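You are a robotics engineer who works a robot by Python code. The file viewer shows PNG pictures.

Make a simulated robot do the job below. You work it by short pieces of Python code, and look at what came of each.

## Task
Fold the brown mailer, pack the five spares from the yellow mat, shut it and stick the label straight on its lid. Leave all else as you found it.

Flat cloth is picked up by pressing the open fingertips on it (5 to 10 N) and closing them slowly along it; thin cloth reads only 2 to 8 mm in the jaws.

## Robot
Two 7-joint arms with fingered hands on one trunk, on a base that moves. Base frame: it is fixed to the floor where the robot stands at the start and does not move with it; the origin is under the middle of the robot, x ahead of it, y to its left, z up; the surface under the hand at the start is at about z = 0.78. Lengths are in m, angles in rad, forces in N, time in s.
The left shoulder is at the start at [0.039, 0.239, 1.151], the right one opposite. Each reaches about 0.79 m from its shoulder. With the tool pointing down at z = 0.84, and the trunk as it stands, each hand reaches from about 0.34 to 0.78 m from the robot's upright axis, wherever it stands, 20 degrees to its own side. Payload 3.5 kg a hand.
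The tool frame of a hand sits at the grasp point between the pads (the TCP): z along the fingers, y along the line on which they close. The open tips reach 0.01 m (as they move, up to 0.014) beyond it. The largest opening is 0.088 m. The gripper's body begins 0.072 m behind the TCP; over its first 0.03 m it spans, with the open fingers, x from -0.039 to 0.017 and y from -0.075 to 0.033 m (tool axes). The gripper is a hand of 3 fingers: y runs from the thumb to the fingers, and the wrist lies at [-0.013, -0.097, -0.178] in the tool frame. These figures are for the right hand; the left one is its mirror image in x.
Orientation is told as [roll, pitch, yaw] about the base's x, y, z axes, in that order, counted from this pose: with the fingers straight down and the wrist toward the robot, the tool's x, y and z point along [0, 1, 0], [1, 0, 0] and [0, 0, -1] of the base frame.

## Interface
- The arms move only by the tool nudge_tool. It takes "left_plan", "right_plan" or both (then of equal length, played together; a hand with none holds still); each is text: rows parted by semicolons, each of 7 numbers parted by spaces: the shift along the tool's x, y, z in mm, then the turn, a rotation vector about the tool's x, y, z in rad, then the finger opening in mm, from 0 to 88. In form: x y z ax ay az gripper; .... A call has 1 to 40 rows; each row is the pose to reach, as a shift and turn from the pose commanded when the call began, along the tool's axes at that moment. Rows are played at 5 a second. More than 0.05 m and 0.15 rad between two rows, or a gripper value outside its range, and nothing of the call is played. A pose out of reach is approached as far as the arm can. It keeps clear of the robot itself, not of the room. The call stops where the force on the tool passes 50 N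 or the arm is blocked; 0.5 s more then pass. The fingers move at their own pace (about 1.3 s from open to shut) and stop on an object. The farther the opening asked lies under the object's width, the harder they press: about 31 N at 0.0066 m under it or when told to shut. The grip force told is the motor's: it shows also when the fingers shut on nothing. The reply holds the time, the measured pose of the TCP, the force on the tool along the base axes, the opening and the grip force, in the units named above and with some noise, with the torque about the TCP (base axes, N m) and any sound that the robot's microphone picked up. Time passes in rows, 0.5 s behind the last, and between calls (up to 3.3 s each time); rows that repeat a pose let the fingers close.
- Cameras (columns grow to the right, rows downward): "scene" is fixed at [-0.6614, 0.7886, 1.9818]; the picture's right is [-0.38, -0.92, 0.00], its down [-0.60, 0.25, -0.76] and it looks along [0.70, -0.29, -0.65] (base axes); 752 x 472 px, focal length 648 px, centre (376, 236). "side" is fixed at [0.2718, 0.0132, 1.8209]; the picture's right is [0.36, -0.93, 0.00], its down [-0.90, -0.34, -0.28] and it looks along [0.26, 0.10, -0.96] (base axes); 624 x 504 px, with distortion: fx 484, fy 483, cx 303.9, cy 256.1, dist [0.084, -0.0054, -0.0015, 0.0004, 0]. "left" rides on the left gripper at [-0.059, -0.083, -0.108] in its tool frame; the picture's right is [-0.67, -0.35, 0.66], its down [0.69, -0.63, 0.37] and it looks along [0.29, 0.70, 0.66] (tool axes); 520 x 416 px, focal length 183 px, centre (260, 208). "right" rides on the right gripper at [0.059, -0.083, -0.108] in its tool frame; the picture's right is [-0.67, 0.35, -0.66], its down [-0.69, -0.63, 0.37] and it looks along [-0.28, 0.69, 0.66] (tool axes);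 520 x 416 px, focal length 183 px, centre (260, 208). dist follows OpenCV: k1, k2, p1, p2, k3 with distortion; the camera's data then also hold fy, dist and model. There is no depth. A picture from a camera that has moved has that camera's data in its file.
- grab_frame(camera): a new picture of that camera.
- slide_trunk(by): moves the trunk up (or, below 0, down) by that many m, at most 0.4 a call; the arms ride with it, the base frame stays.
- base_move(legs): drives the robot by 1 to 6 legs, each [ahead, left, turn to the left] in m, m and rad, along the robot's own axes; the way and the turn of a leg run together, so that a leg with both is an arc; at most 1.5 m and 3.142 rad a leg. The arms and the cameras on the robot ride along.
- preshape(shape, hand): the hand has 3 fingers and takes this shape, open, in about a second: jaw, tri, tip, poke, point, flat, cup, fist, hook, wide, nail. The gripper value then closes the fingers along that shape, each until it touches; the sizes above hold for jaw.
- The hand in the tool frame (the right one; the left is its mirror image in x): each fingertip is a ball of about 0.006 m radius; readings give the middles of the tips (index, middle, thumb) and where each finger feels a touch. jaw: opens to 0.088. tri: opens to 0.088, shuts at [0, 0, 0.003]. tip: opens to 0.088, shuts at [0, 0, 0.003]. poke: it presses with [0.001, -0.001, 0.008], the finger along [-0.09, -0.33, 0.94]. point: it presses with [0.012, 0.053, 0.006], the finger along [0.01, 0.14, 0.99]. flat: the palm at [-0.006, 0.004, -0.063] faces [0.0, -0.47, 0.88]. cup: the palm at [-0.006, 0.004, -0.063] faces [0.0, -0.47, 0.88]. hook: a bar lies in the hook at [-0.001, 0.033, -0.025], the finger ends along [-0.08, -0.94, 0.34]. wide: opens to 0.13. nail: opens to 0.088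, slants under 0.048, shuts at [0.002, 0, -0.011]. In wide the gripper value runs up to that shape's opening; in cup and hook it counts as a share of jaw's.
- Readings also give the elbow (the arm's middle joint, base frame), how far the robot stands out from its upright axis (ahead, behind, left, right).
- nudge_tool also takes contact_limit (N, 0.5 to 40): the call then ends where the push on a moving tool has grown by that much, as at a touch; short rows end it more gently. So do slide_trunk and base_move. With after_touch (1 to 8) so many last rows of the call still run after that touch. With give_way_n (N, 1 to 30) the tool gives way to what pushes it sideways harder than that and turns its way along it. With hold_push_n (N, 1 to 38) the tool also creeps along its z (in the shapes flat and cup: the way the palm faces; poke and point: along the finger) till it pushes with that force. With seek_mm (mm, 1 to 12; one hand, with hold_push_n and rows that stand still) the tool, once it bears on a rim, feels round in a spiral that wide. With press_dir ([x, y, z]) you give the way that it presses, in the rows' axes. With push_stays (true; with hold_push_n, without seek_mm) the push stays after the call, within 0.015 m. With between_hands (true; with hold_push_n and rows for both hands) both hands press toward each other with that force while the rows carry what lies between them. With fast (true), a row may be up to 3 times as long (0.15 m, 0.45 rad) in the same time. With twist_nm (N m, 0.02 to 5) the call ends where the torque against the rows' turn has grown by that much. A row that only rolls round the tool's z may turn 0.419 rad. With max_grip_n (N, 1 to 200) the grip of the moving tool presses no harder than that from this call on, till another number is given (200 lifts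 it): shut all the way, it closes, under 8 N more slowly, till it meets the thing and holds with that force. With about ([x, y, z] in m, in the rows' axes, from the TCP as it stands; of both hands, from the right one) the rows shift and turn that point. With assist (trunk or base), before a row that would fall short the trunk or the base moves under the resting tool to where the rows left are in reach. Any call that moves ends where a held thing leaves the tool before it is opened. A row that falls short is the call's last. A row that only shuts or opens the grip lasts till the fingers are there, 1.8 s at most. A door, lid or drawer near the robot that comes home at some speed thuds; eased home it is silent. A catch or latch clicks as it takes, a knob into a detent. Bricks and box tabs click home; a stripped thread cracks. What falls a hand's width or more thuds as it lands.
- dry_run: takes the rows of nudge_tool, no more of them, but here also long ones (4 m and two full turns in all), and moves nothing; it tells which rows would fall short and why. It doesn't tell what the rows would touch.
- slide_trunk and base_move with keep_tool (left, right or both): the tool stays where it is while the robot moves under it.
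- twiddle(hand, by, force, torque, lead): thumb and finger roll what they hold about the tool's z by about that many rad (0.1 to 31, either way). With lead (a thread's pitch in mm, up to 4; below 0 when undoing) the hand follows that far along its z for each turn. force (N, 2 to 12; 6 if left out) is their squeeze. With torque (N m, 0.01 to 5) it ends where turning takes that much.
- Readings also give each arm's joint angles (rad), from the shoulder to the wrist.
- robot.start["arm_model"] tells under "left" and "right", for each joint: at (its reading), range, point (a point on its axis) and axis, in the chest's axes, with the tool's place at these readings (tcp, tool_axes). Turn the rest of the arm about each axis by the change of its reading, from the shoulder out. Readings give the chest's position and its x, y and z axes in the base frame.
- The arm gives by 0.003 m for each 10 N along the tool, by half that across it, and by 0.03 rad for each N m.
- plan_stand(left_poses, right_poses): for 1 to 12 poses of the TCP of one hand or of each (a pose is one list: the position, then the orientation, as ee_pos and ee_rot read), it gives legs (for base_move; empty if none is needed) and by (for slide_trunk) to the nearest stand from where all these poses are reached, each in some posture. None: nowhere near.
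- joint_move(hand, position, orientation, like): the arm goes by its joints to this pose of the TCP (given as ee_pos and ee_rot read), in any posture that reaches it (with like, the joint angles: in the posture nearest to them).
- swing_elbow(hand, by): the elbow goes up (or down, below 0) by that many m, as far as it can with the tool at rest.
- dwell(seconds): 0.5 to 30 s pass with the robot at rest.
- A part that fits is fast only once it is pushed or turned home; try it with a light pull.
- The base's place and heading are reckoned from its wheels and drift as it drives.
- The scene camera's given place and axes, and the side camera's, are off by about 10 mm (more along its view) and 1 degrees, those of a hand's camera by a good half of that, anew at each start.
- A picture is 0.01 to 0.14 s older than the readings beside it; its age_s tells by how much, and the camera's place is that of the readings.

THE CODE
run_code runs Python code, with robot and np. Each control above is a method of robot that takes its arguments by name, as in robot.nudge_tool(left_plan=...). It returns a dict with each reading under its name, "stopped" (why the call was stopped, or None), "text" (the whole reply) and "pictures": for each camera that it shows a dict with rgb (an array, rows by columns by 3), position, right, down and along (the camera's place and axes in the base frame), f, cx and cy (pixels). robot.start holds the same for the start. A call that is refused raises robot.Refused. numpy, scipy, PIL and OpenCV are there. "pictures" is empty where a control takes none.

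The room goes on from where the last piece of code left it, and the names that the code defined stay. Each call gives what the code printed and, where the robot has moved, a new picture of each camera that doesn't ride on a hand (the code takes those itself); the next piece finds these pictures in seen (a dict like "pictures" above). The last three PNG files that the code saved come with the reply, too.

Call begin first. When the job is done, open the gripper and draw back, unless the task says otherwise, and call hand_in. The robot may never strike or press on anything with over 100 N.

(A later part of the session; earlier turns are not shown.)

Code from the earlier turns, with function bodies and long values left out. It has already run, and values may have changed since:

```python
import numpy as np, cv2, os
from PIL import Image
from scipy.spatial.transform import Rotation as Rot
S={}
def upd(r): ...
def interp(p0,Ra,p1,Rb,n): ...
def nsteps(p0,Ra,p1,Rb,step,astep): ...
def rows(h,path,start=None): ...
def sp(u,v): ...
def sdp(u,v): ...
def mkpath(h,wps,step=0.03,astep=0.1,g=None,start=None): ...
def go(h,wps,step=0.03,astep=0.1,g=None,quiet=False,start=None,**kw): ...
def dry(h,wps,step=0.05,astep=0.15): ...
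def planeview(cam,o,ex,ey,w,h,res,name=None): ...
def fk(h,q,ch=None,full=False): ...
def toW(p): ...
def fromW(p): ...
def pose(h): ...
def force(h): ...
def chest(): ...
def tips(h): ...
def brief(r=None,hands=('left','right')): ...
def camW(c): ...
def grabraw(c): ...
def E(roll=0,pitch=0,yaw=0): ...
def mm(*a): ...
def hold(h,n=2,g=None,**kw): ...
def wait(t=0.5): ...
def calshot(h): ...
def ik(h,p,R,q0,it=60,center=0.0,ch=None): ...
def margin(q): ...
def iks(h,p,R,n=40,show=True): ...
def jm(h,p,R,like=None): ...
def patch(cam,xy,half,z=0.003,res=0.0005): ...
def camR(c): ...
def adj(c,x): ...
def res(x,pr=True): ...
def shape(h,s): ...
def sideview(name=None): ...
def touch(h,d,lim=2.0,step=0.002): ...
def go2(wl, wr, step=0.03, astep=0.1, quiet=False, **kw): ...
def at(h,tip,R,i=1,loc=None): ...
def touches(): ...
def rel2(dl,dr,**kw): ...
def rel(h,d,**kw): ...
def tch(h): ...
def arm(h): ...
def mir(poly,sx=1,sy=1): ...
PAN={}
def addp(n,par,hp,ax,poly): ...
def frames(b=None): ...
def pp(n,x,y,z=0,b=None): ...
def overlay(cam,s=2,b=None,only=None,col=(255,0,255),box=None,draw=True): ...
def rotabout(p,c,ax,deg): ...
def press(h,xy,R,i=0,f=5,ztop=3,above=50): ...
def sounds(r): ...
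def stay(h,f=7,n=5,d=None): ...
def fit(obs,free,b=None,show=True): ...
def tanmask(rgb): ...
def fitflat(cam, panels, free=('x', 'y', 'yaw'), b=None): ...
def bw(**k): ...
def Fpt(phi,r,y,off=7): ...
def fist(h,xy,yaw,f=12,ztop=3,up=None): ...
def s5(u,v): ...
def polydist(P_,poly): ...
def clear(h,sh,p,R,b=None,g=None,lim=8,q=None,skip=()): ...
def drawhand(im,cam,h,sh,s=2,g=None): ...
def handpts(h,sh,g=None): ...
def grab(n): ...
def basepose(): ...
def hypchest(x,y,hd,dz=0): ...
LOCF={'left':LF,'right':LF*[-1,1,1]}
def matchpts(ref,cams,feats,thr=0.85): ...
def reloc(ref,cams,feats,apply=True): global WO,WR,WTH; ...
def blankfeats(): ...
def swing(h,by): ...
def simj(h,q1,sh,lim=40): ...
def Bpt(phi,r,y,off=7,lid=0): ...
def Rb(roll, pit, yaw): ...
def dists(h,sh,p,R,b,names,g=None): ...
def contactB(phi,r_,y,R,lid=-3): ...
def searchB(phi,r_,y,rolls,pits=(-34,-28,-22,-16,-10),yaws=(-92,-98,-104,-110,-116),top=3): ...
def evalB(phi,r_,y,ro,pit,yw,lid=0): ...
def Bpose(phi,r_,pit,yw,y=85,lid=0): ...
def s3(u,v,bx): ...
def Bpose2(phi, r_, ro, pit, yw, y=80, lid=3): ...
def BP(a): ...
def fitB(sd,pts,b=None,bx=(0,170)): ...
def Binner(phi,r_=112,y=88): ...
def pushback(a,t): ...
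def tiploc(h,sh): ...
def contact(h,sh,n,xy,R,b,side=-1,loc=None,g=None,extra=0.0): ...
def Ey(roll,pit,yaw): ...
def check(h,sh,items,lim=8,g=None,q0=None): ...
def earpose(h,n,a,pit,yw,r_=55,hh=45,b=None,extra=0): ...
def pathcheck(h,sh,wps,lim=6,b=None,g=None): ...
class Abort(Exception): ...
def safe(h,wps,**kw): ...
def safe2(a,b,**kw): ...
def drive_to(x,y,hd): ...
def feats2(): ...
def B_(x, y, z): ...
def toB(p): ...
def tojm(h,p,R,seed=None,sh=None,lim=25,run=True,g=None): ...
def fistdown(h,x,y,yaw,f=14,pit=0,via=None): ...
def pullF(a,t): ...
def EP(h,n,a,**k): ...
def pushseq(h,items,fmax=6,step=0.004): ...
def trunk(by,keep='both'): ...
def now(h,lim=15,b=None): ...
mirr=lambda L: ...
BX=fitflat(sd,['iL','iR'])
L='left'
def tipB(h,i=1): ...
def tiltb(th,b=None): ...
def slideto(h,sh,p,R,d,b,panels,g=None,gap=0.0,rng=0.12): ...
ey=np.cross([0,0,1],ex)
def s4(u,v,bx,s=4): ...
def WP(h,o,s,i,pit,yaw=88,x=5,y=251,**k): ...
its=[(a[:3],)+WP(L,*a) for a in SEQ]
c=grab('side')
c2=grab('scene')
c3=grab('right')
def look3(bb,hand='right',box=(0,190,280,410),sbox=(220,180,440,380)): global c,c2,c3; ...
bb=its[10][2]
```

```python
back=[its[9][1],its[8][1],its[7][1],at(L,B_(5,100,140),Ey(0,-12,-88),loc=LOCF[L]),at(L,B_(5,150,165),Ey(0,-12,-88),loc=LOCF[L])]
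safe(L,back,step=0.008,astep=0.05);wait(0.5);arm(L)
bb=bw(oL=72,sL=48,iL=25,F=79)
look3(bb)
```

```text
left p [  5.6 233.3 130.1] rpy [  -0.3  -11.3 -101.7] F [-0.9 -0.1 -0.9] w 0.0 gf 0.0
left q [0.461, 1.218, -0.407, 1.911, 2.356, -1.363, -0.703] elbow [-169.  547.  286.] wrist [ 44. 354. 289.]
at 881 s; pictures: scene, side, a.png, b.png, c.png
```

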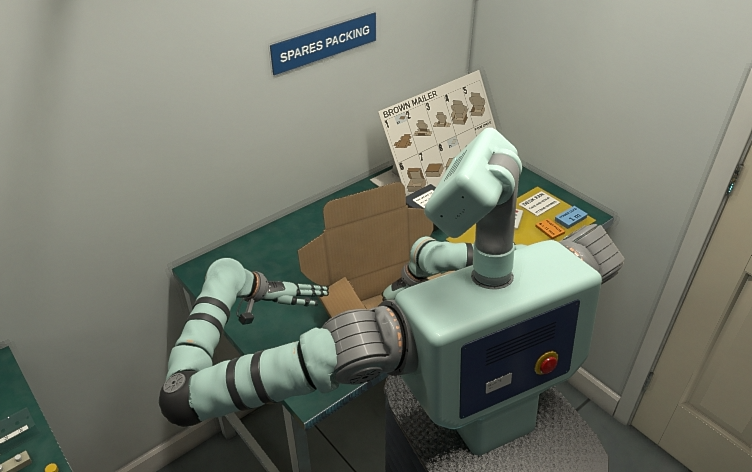

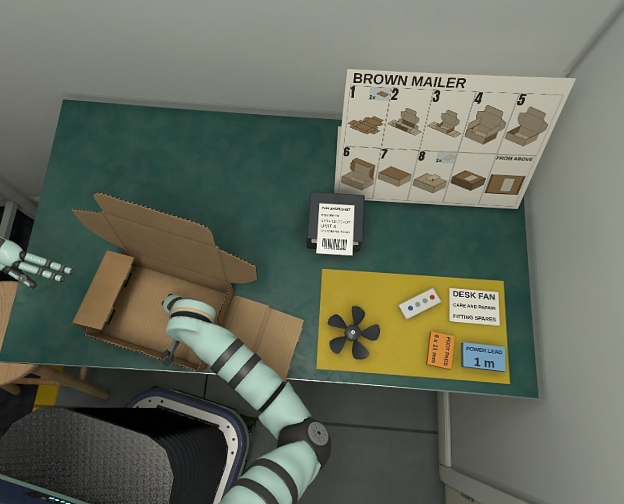

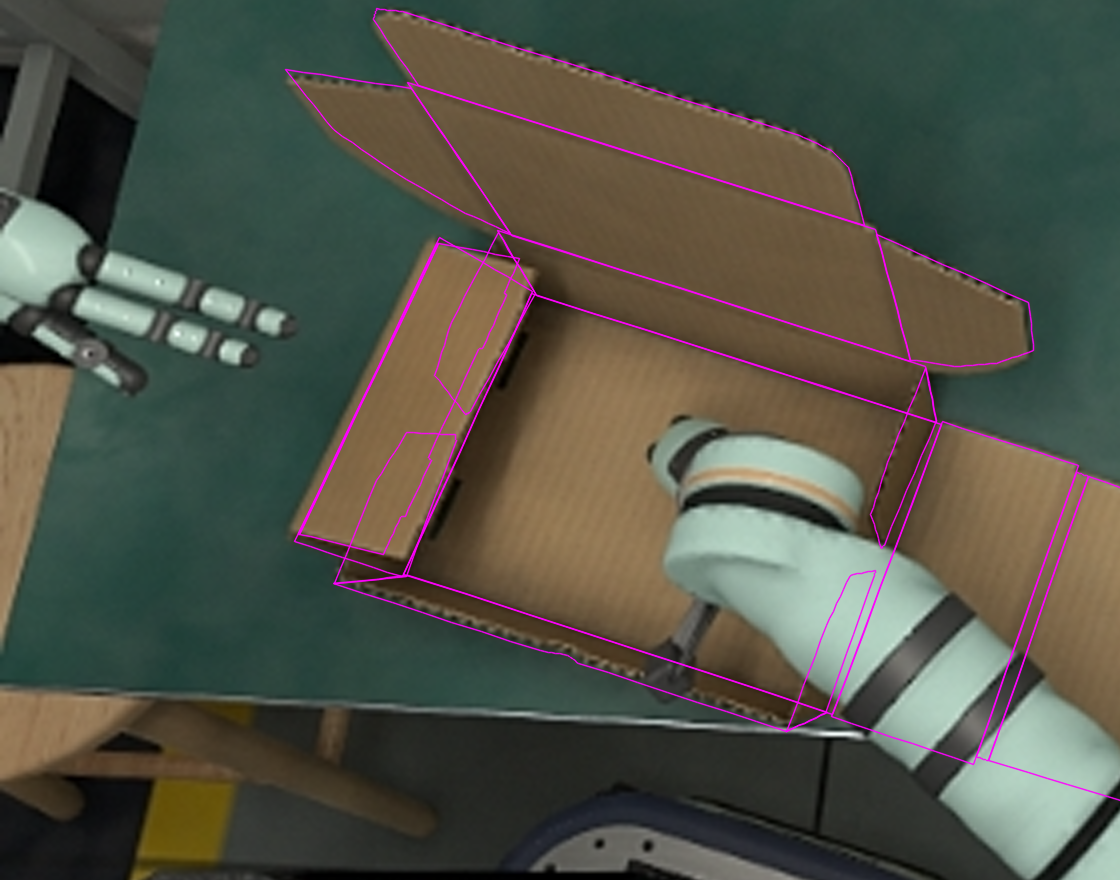

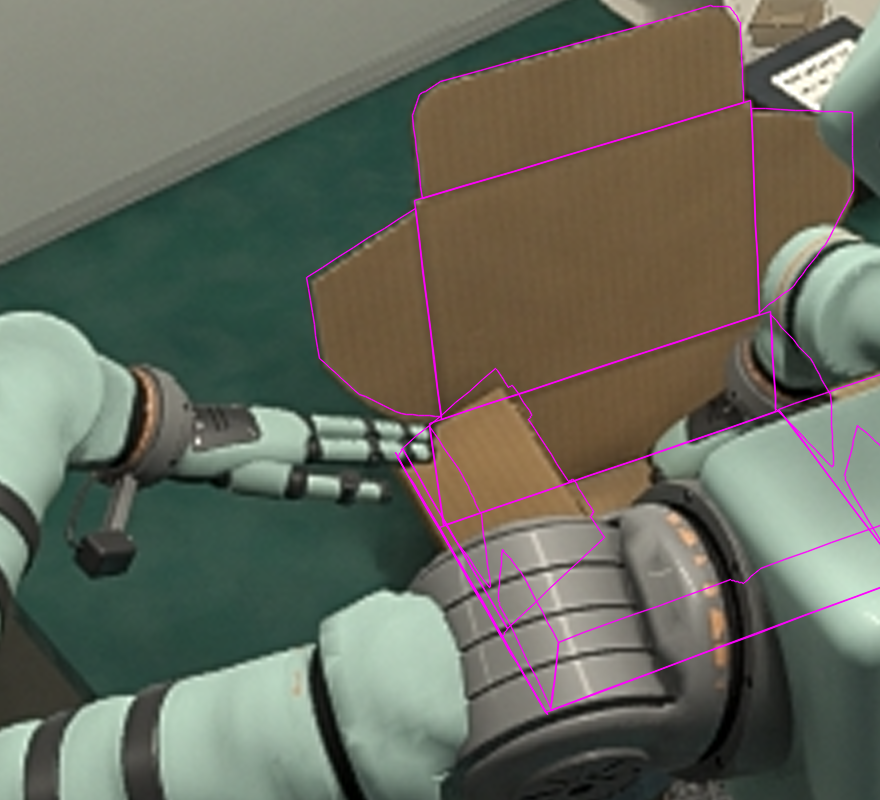

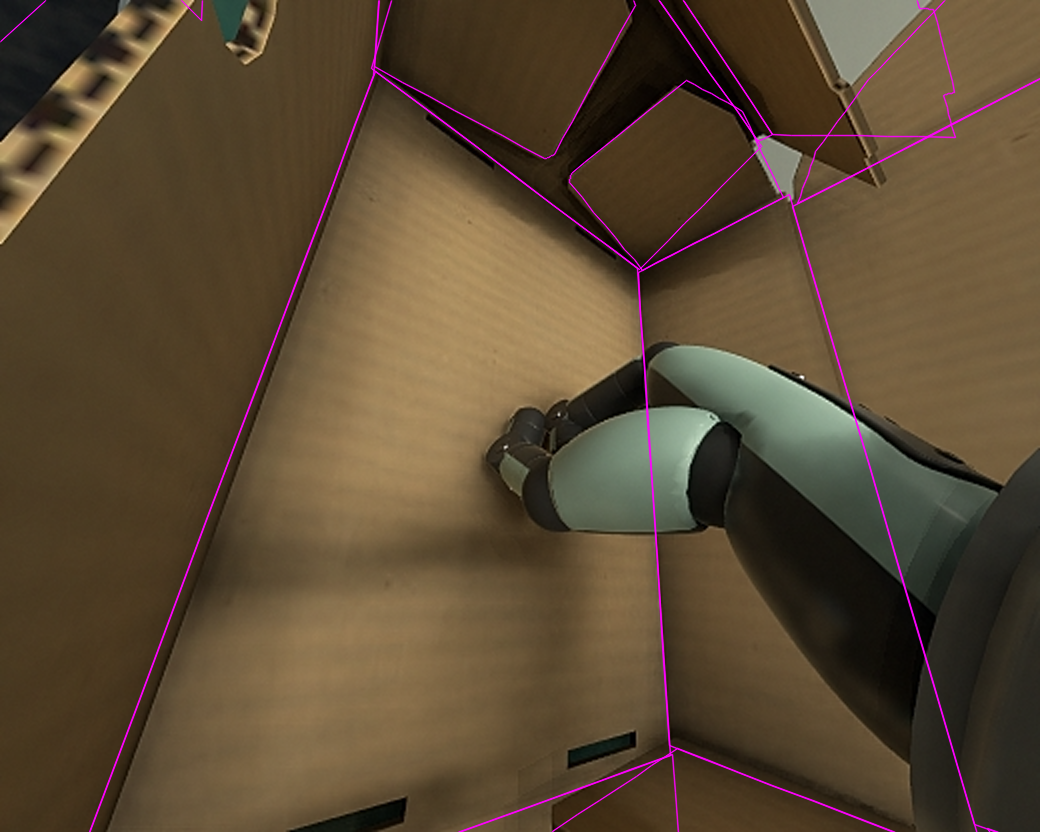

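```python
bx=(0,190)
ob=[(c,'iL',(-76.5,282.5,-1.5),s4(405,559,bx)),(c,'iL',(76.5,282.5,-1.5),s4(538,270,bx)),(c3,'iL',(76.5,282.5,0),s4(880,185,(0,0),2)),(c,'oL',(-83,200,-1.5),s4(291,533,bx)),(c,'oL',(83,200,-1.5),s4(432,238,bx))]
b0=fit(ob,['oL','iL'],bw(oL=71,sL=50,iL=35,F=81))
BX.update(oL=b0['oL'],sL=50,iL=b0['iL'],F=81)
def JP(h,o,s,i,pit,gap,y=259,x=0,yaw=90):
    sd='L' if h=='left' else 'R';sg=1 if h=='left' else -1
    b=bw(**{'o'+sd:o,'s'+sd:s,'i'+sd:i});R=Ey(0,pit,-sg*yaw);Fr=frames(b)
    for g in np.arange(88,4,-1.):
        pts,rad,lab=handpts(h,'jaw',g);loc=pts[lab=='middle2'][-1].copy();loc[0]=0
        Rn,t=Fr['i'+sd];p=pp('i'+sd,x,sg*y,-7.0,b)-R@loc
        Ro,to=Fr['o'+sd];m=np.array([l.startswith('thumb') for l in lab]);Lt=(p+pts[m]@R.T-to)@Ro
        d=(polydist(Lt,PAN['o'+sd]['poly'])-rad[m]).min()*1000
        dn=(-Lt[-1,2]-rad[m][-1]-0.0015)*1000
        if min(d,dn)<=gap: break
    return (p,R,float(g)),b
JS=[(BX['oL'],50,BX['iL']-12,-20,14),(BX['oL'],50,BX['iL'],-20,12),(82,53,35,-15,10),(90,55,35,-10,7),(90,68,42,-5,3),(90,80,50,0,1),(90,84,58,0,0.5),(90,87,66,0,0),(90,89,75,0,0)]
jits=[(a[:3],)+JP(L,*a) for a in JS];q=np.array(S['left_joint angles'])
for t,(p,R,g),b in jits:
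    q,e,_=ik(L,p,R,q,center=0.2);print(np.round(t),toB(p),g,np.round(q,2),round(e,3),clear(L,'jaw',p,R,b,g=g,q=q,lim=6))
```

```text
{'oL': 68.0, 'iL': 41.4} res [-0.4  0.5 -0.4 -0.   0.5  0.8 -1.8  1.2 -0.8 -0.8]
[68. 50. 29.] [ -0.  144.  104.7] 64.0 [ 0.44  0.82 -0.34  1.87  2.17 -1.47 -0.61] 0.0 middle2~iL:0 index2~iL:1
[68. 50. 41.] [ -0.  137.9  95.6] 64.0 [ 0.43  0.77 -0.32  1.85  2.13 -1.51 -0.6 ] 0.0 middle2~iL:0 index2~iL:1
[82 53 35] [  0.  113.6  93.9] 62.0 [ 0.51  0.78 -0.44  1.9   2.01 -1.44 -0.49] 0.0 middle2~iL:0 index2~iL:1
[90 55 35] [ 0.  99.2 88.2] 60.0 [ 0.6   0.81 -0.57  1.92  1.92 -1.39 -0.41] 0.0 middle2~iL:0 index2~iL:1
[90 68 42] [ 0.  97.4 71.9] 56.0 [ 0.66  0.83 -0.68  1.91  1.85 -1.36 -0.36] 0.0 index2~iL:0 middle2~iL:0 thumb2~oL:3 thumb2~sL:3 thumb1~oL:5 thumb1~sL:5
[90 80 50] [ 0.  99.8 56.7] 48.0 [ 0.73  0.85 -0.79  1.9   1.79 -1.34 -0.31] 0.0 index2~iL:0 middle2~iL:0 thumb1~oL:1 thumb1~sL:1 thumb2~oL:2 thumb2~sL:4
[90 84 58] [  0.  102.   47.6] 39.0 [ 0.72  0.86 -0.81  1.88  1.78 -1.3  -0.34] 0.0 index2~iL:0 middle2~iL:0 thumb1~oL:0 thumb1~sL:0 thumb2~oL:0 thumb0~oL:5 thumb0~sL:5
[90 87 66] [  0.  105.7  40.7] 31.0 [ 0.72  0.86 -0.82  1.87  1.78 -1.28 -0.37] 0.0 thumb2~oL:-1 index2~iL:0 middle2~iL:0 thumb1~oL:2 thumb1~sL:2 thumb0~oL:3 thumb0~sL:3 thumb2~eFL:5 thumb2~eBL:6
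[90 89 75] [ -0.  109.9  35.6] 22.0 [ 0.7   0.86 -0.82  1.86  1.78 -1.28 -0.39] 0.0 thumb2~oL:-1 index2~iL:0 middle2~iL:0 thumb0~oL:4 thumb0~sL:4 thumb1~oL:4 thumb1~sL:5 thumb2~eBL:5 thumb2~eFL:5
at 881 s; pictures: none, as the robot has not moved
```

```python
shape(L,'jaw');hold(L,2,64,max_grip_n=22)
p0,R0,g0=jits[0][1]
pre=[(p0+mm(0,0,22)+ey*0.02,R0,64),(p0,R0,64)]
print(pathcheck(L,'jaw',pre,lim=6,g=64))
safe(L,pre,step=0.015,astep=0.06)
pushseq(L,[(np.round(t),w) for t,w,b in jits[1:6]],fmax=8,step=0.004)
print(toB(tips(L)),S['left_gripper_width'])
look3(jits[5][2])
```

```text
0
left p [ 92.6 247.3  92. ] rpy [  8.8 -10.1  -1.7] F [-0.1  0.  -0.1] w 0.0632 gf 0.0
[68. 50. 41.] [-0.5  0.1  0.5] [-0.7  0.1 15.8] None
Traceback (most recent call last):
  File "code111", line 6, in <module>
    pushseq(L,[(np.round(t),w) for t,w,b in jits[1:6]],fmax=8,step=0.004)
    ~~~~~~~^^^^^^^^^^^^^^^^^^^^^^^^^^^^^^^^^^^^^^^^^^^^^^^^^^^^^^^^^^^^^^
  File "code79", line 5, in pushseq
    safe(h,[w_],step=step,astep=0.02,quiet=True)
    ~~~~^^^^^^^^^^^^^^^^^^^^^^^^^^^^^^^^^^^^^^^^
  File "code69", line 4, in safe
    r=go(h,wps,**kw)
  File "code6", line 23, in go
    r=upd(robot.nudge_tool(**{h+'_plan':rows(h,seg,start)},**kw)); G[h]=seg[-1][2]; start=None
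          ~~~~~~~~~~~~~~~~^^^^^^^^^^^^^^^^^^^^^^^^^^^^^^^^^^^^^^
Refused: row 1 steps farther than a row can; nothing moved
at 907 s; pictures: scene, side
```

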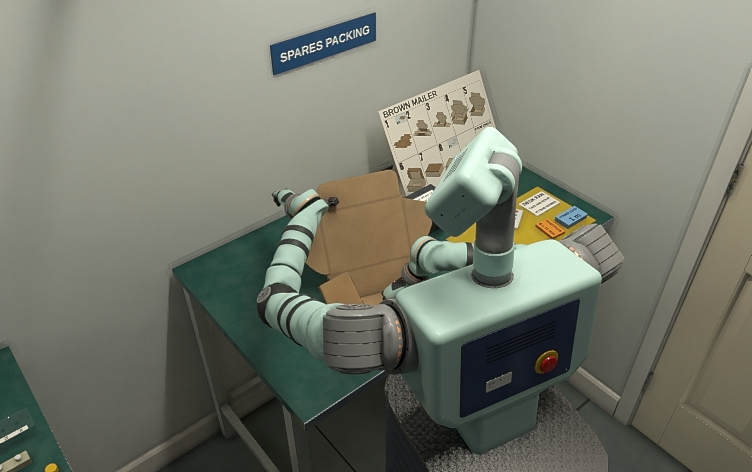

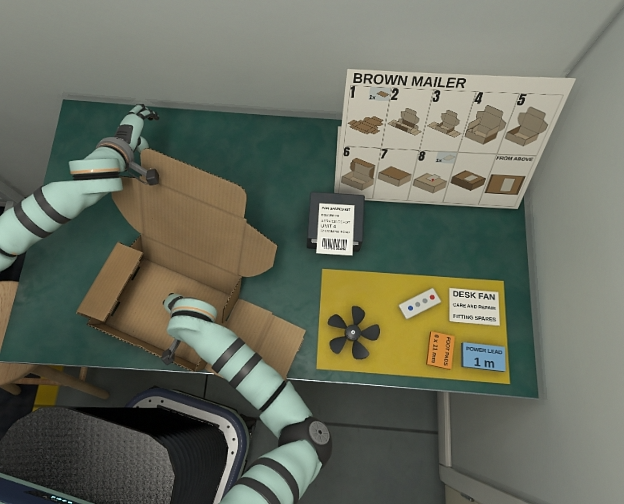

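```python
import types,dis
def gl(code):
    s=set(i.argval for i in dis.get_instructions(code) if i.opname=='LOAD_GLOBAL')
    for k in code.co_consts:
        if isinstance(k,types.CodeType): s|=gl(k)
    return s
used={}
for n,f in list(globals().items()):
    if isinstance(f,types.FunctionType) and f.__code__.co_filename.startswith('code'):
        for x in gl(f.__code__):
            if x in globals() and not callable(globals()[x]) and not isinstance(globals()[x],types.ModuleType): used.setdefault(x,[]).append(n)
for k,v in used.items(): print(k,v[:6])
print(S['text'][:1500])
```

```text
R0 ['rpy2R', 'R2rpy']
S ['upd', 'pose', 'brief', 'chest', 'force', 'tips']
WR ['pose', 'chest', 'toW', 'fromW', 'force', 'camW']
G ['mkpath', 'go', 'hold', 'shape', 'go2', 'now']
robot ['go', 'dry', 'grab', 'grabraw', 'hold', 'wait']
CX ['grab']
FIX ['grab']
AM ['fk']
WO ['toW', 'fromW', 'reloc']
CAL ['calshot']
LIM ['ik', 'margin', 'iks']
names ['res']
OBS ['res']
FE ['res']
views ['res']
PAN ['addp', 'frames', 'overlay', 'fitflat', 'clear', 'dists']
BX ['frames', 'fit', 'fitflat', 'bw', 'Rb', 'Bpose2']
OBST ['clear']
CH ['_hp']
WTH ['basepose', 'reloc']
LF ['contactB', 'Binner']
R ['Binner']
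TIPL ['tiploc']
RR ['pullF']
c3 ['look3']
c2 ['look3']
c ['look3']
time_s: 907.1
left_ee_pos: [0.6601, 0.4844, 0.9307]
left_ee_rot: [-0.226, -0.379, 0.378]
left_wrist_force: [-0.2, 0.8, -0.8]
left_wrist_torque: [0.0, 0.01, -0.01]
left_gripper_width: 0.0622
left_grasp_force: 0.0
left_shape: jaw
left_fingertips: [[-0.0051, 0.0371, 0.004], [0.0087, 0.0361, 0.0031], [0.0002, -0.0375, 0.002]]
left_joint angles: [1.077, 0.415, -0.641, 1.168, 0.401, -1.197, 1.513]
left_elbow: [0.252, 0.6204, 1.0231]
right_ee_pos: [0.3484, 0.3078, 0.7748]
right_ee_rot: [0.008, 0.156, 1.11]
right_wrist_force: [4.0, -2.3, 16.7]
right_still pressing with: 15
right_wrist_torque: [0.44, 0.03, -0.08]
right_gripper_width: 0.0002
right_grasp_force: 0.0
right_shape: fist
right_fingertips: [[0.0037, -0.0053, -0.049], [-0.0073, -0.0054, -0.0485], [0.017, 0.0163, -0.0177]]
right_touch: [-, -, [0.0118, 0.0201, -0.0121]]
right_joint angles: [0.738, 0.539, -0.942, 1.824, 1.166, -1.421, 0.522]
right_elbow: [0.2079, -0.0181, 0.954]
left joints allow a turn about the tool's z of: [0.873, -1.047]
trunk travel left (down, up): [-0.241, 0.213]
robot x, y, heading: [-0.0574, 0.3127, 0.059]
stands out: [0.773, 0.259, 0.368, 0.415]
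chest position: [-0.0504, 0.3121, 1.164]
chest axes: [[0.9906, 0.0574, -0.124], [-0.0578, 0.9983, 0.0005], [0.1238, 0.0067, 0.9923]]
at 907 s; pictures: none, as the robot has not moved
```

```python
R0=np.array([[0,1,0],[1,0,0],[0,0,-1.]])
def rpy2R(r,_R0=R0.copy()): return Rot.from_euler('xyz',r).as_matrix()@_R0
def R2rpy(R,_R0=R0.copy()): return Rot.from_matrix(R@_R0.T).as_euler('xyz')
hold_=None
brief();arm(L);print('fk check',np.round(fk(L,S['left_joint angles'])[0]*1000,1),np.round(np.degrees(R2rpy(fk(L,S['left_joint angles'])[1])),1))
bb=bw(yaw=BX['yaw']-6,B=70,lid=-15)
c=grab('side');Image.fromarray(overlay(c,4,b=bb,box=(0,90,320,410),draw=False)).save('a.png')
c2=grab('scene');Image.fromarray(overlay(c2,4,b=bb,box=(220,150,460,380),draw=False)).save('b.png')
c3=grab('right');Image.fromarray(overlay(c3,2,b=bb,draw=False)).save('c.png')
```

```text
left p [301.4  45.2 150.7] rpy [-12.9 -21.7   4.7] F [ 0.   0.8 -0.8] w 0.0622 gf 0.0
right p [-48.2 -32.9  -5.2] rpy [ 0.5  8.9 46.7] F [ 3.2 -3.4 16.7] w 0.0002 gf 0.0
left q [1.077, 0.415, -0.641, 1.168, 0.401, -1.197, 1.513] elbow [-53. 293. 244.] wrist [141.  83. 275.]
fk check [297.9  43.5 153.1] [-12.8 -21.9   4.5]
at 907 s; pictures: a.png, b.png, c.png
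```

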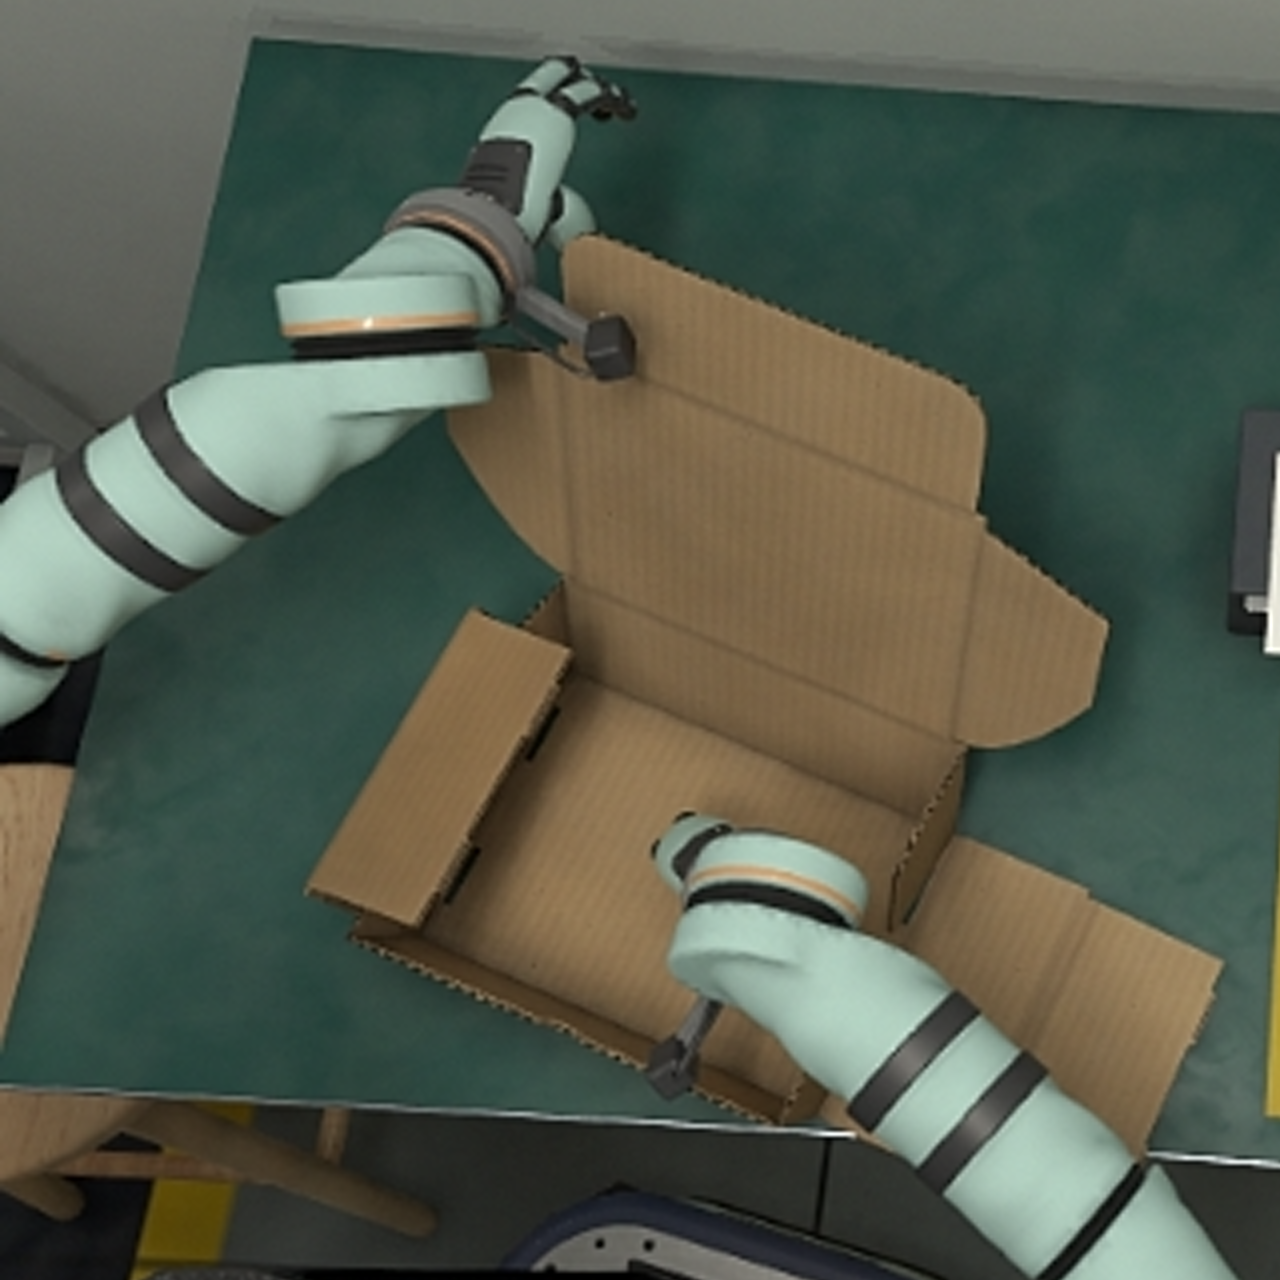

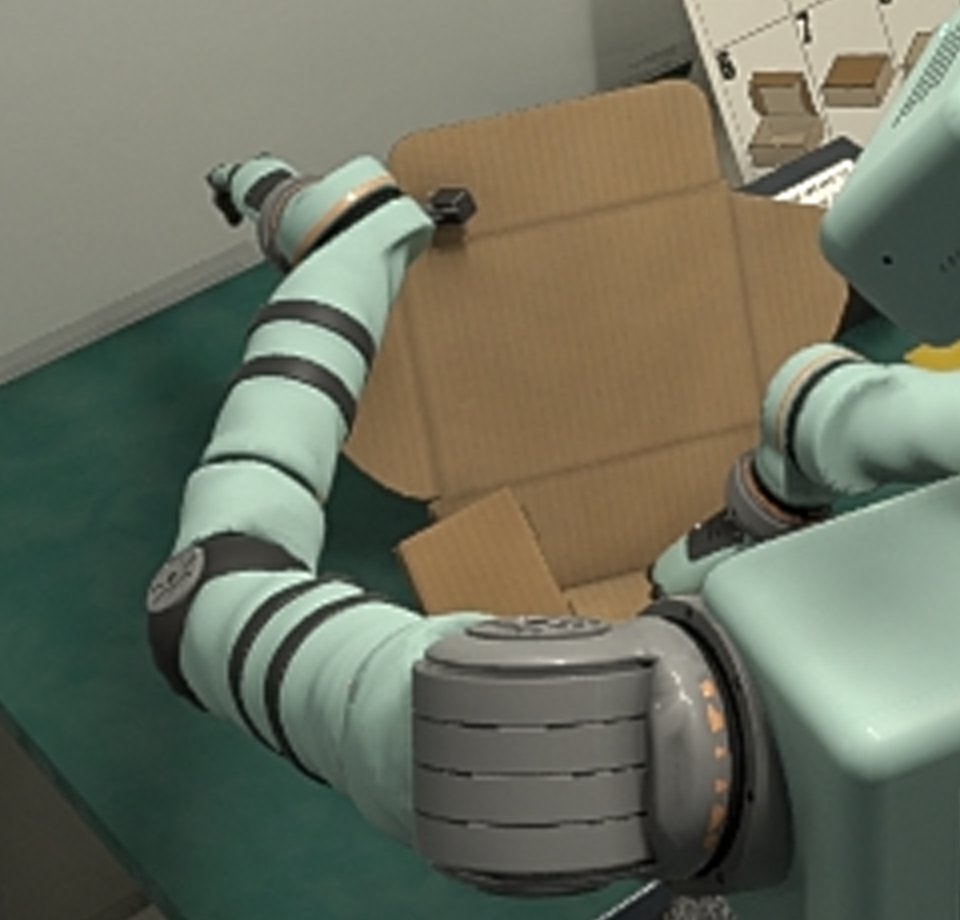

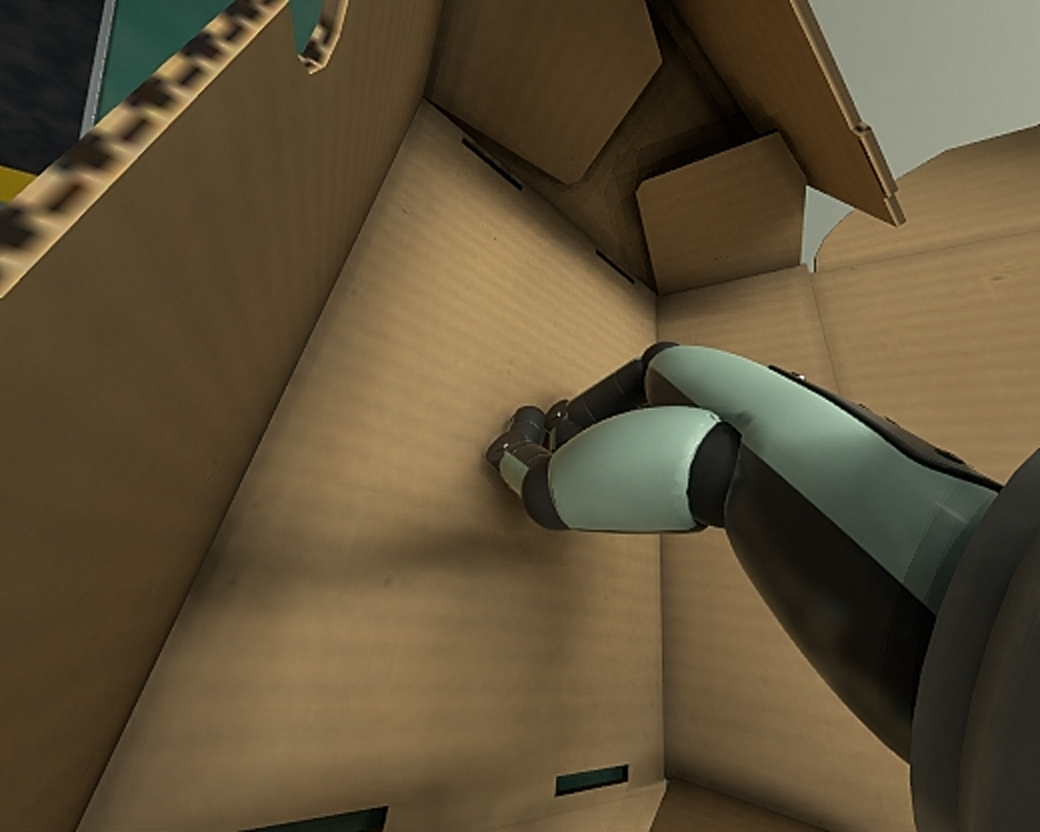

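```python
bx=(0,90)
ob=[(c,'lid',(319.5,-110,1.5),s4(986,518,bx)),(c,'B',(160.5,118,0),s4(562,575,bx)),(c,'B',(160.5,-118,0),s4(965,748,bx)),(c,'wR',(290,-180,0),s4(1108,625,bx)),(c,'wR',(232,-180,0),s4(1093,705,bx)),
(c,'iR',(76.5,-282.5,1.5),s4(1222,963,bx)),(c,'oR',(83,-200,1.5),s4(1089,889,bx)),(c,'iL',(76.5,282.5,-1.5),s4(572,653,bx)),(c,'iL',(-76.5,282.5,-1.5),s4(418,927,bx)),(c,'oL',(-83,200,-1.5),s4(305,890,bx)),(c,'oL',(83,200,-1.5),s4(472,610,bx)),(c,'F',(-159,118,0),s4(349,936,bx)),(c,'F',(-159,-118,0),s4(782,1122,bx)),(c,'tuck',(391.5,-86,0),s4(945,378,bx))]
bq=fit(ob,['x','y','yaw','B','lid','tuck','F','oL','iL'],bb)
Image.fromarray(overlay(c,4,b=bq,box=(0,90,320,410))).save('a.png')
pL,RL=pose(L);qL=S['left_joint angles']
print(clear(L,'jaw',pL,RL,bq,g=64,q=qL,lim=30))
for d in [(0,30,20),(0,60,40),(0,100,50),(-20,140,50),(-60,180,50)]:
    q_,e_,_=ik(L,pL+mm(*d),RL,qL,center=0.2)
    print(d,np.round(q_,2),clear(L,'jaw',pL+mm(*d),RL,bq,g=64,q=q_,lim=30),'|',clear(L,'jaw',pL+mm(*d),RL,dict(bq,B=75,lid=0),g=64,q=q_,lim=20))
```

```text
{'x': -37.3, 'y': -3.4, 'yaw': -19.6, 'B': 64.5, 'lid': -3.0, 'tuck': 1.3, 'F': 83.0, 'oL': 69.7, 'iL': 39.4} res [-1.1  0.9 -0.6  0.3 -0.1 -0.1  1.  -1.   0.2 -0.6  0.7 -0.5  0.4  0.2  0.5 -0.5 -0.5  0.7 -0.6  1.1  0.2 -1.1 -0.2 -0.8 -0.9  0.2  0.9  0.7]
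cam~tuck:-14 bracket~tuck:-1 cam~lid:6 bracket~lid:16 ring~wL:20 ring~tuck:21 ring~lid:25 wrist~tuck:28 cam~wL:29 palm~tuck:29
(0, 30, 20) [ 1.03  0.46 -0.54  1.25  0.45 -1.24  1.42] cam~tuck:4 bracket~tuck:17 cam~lid:25 | cam~tuck:13 wrist~tuck:18
(0, 60, 40) [ 1.01  0.54 -0.5   1.34  0.53 -1.28  1.39]  | cam~tuck:8
(0, 100, 50) [ 0.96  0.64 -0.47  1.42  0.61 -1.28  1.35]  | 
(-20, 140, 50) [ 0.86  0.74 -0.42  1.57  0.67 -1.3   1.35]  | 
(-60, 180, 50) [ 0.7   0.85 -0.35  1.78  0.73 -1.36  1.39]  |
at 907 s; pictures: a.png
```

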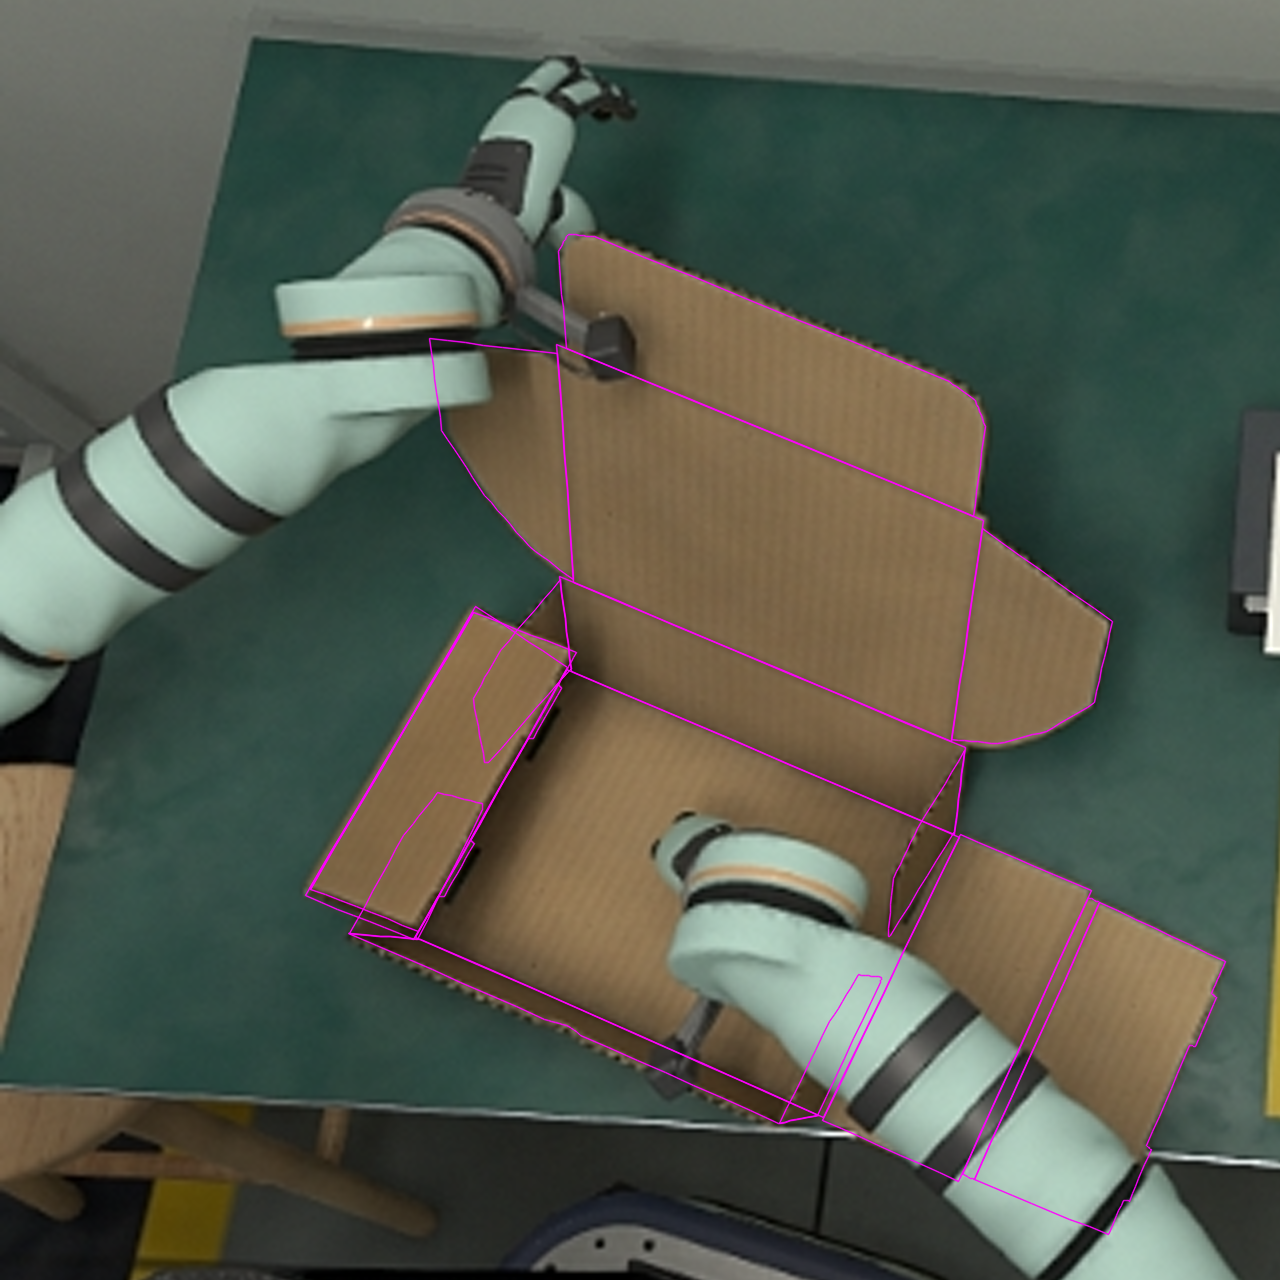

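```python
BX.update({k:bq[k] for k in ['x','y','yaw','F','oL','iL']})
wps=[(pL+mm(*d),RL) for d in [(0,30,20),(0,60,40),(0,100,50),(-20,140,50),(-60,180,50)]]
print(dry(L,wps)[:40])
safe(L,wps[:2],step=0.008,contact_limit=5);safe(L,wps[2:],step=0.015);wait(1)
bb=bw(B=73,lid=0)
look3(bb,box=(0,130,320,410))
```

```text
every row is in reach
left fingertips at
left p [301.8 106.4 190.1] rpy [-12.9 -21.7   4.7] F [-0.4  0.2  0.2] w 0.0622 gf 0.1
left p [240.9 225.7 199.6] rpy [-13.1 -21.7   4.8] F [-0.1  0.3  0. ] w 0.0622 gf 0.0
at 914 s; pictures: scene, side, a.png, b.png, c.png
```

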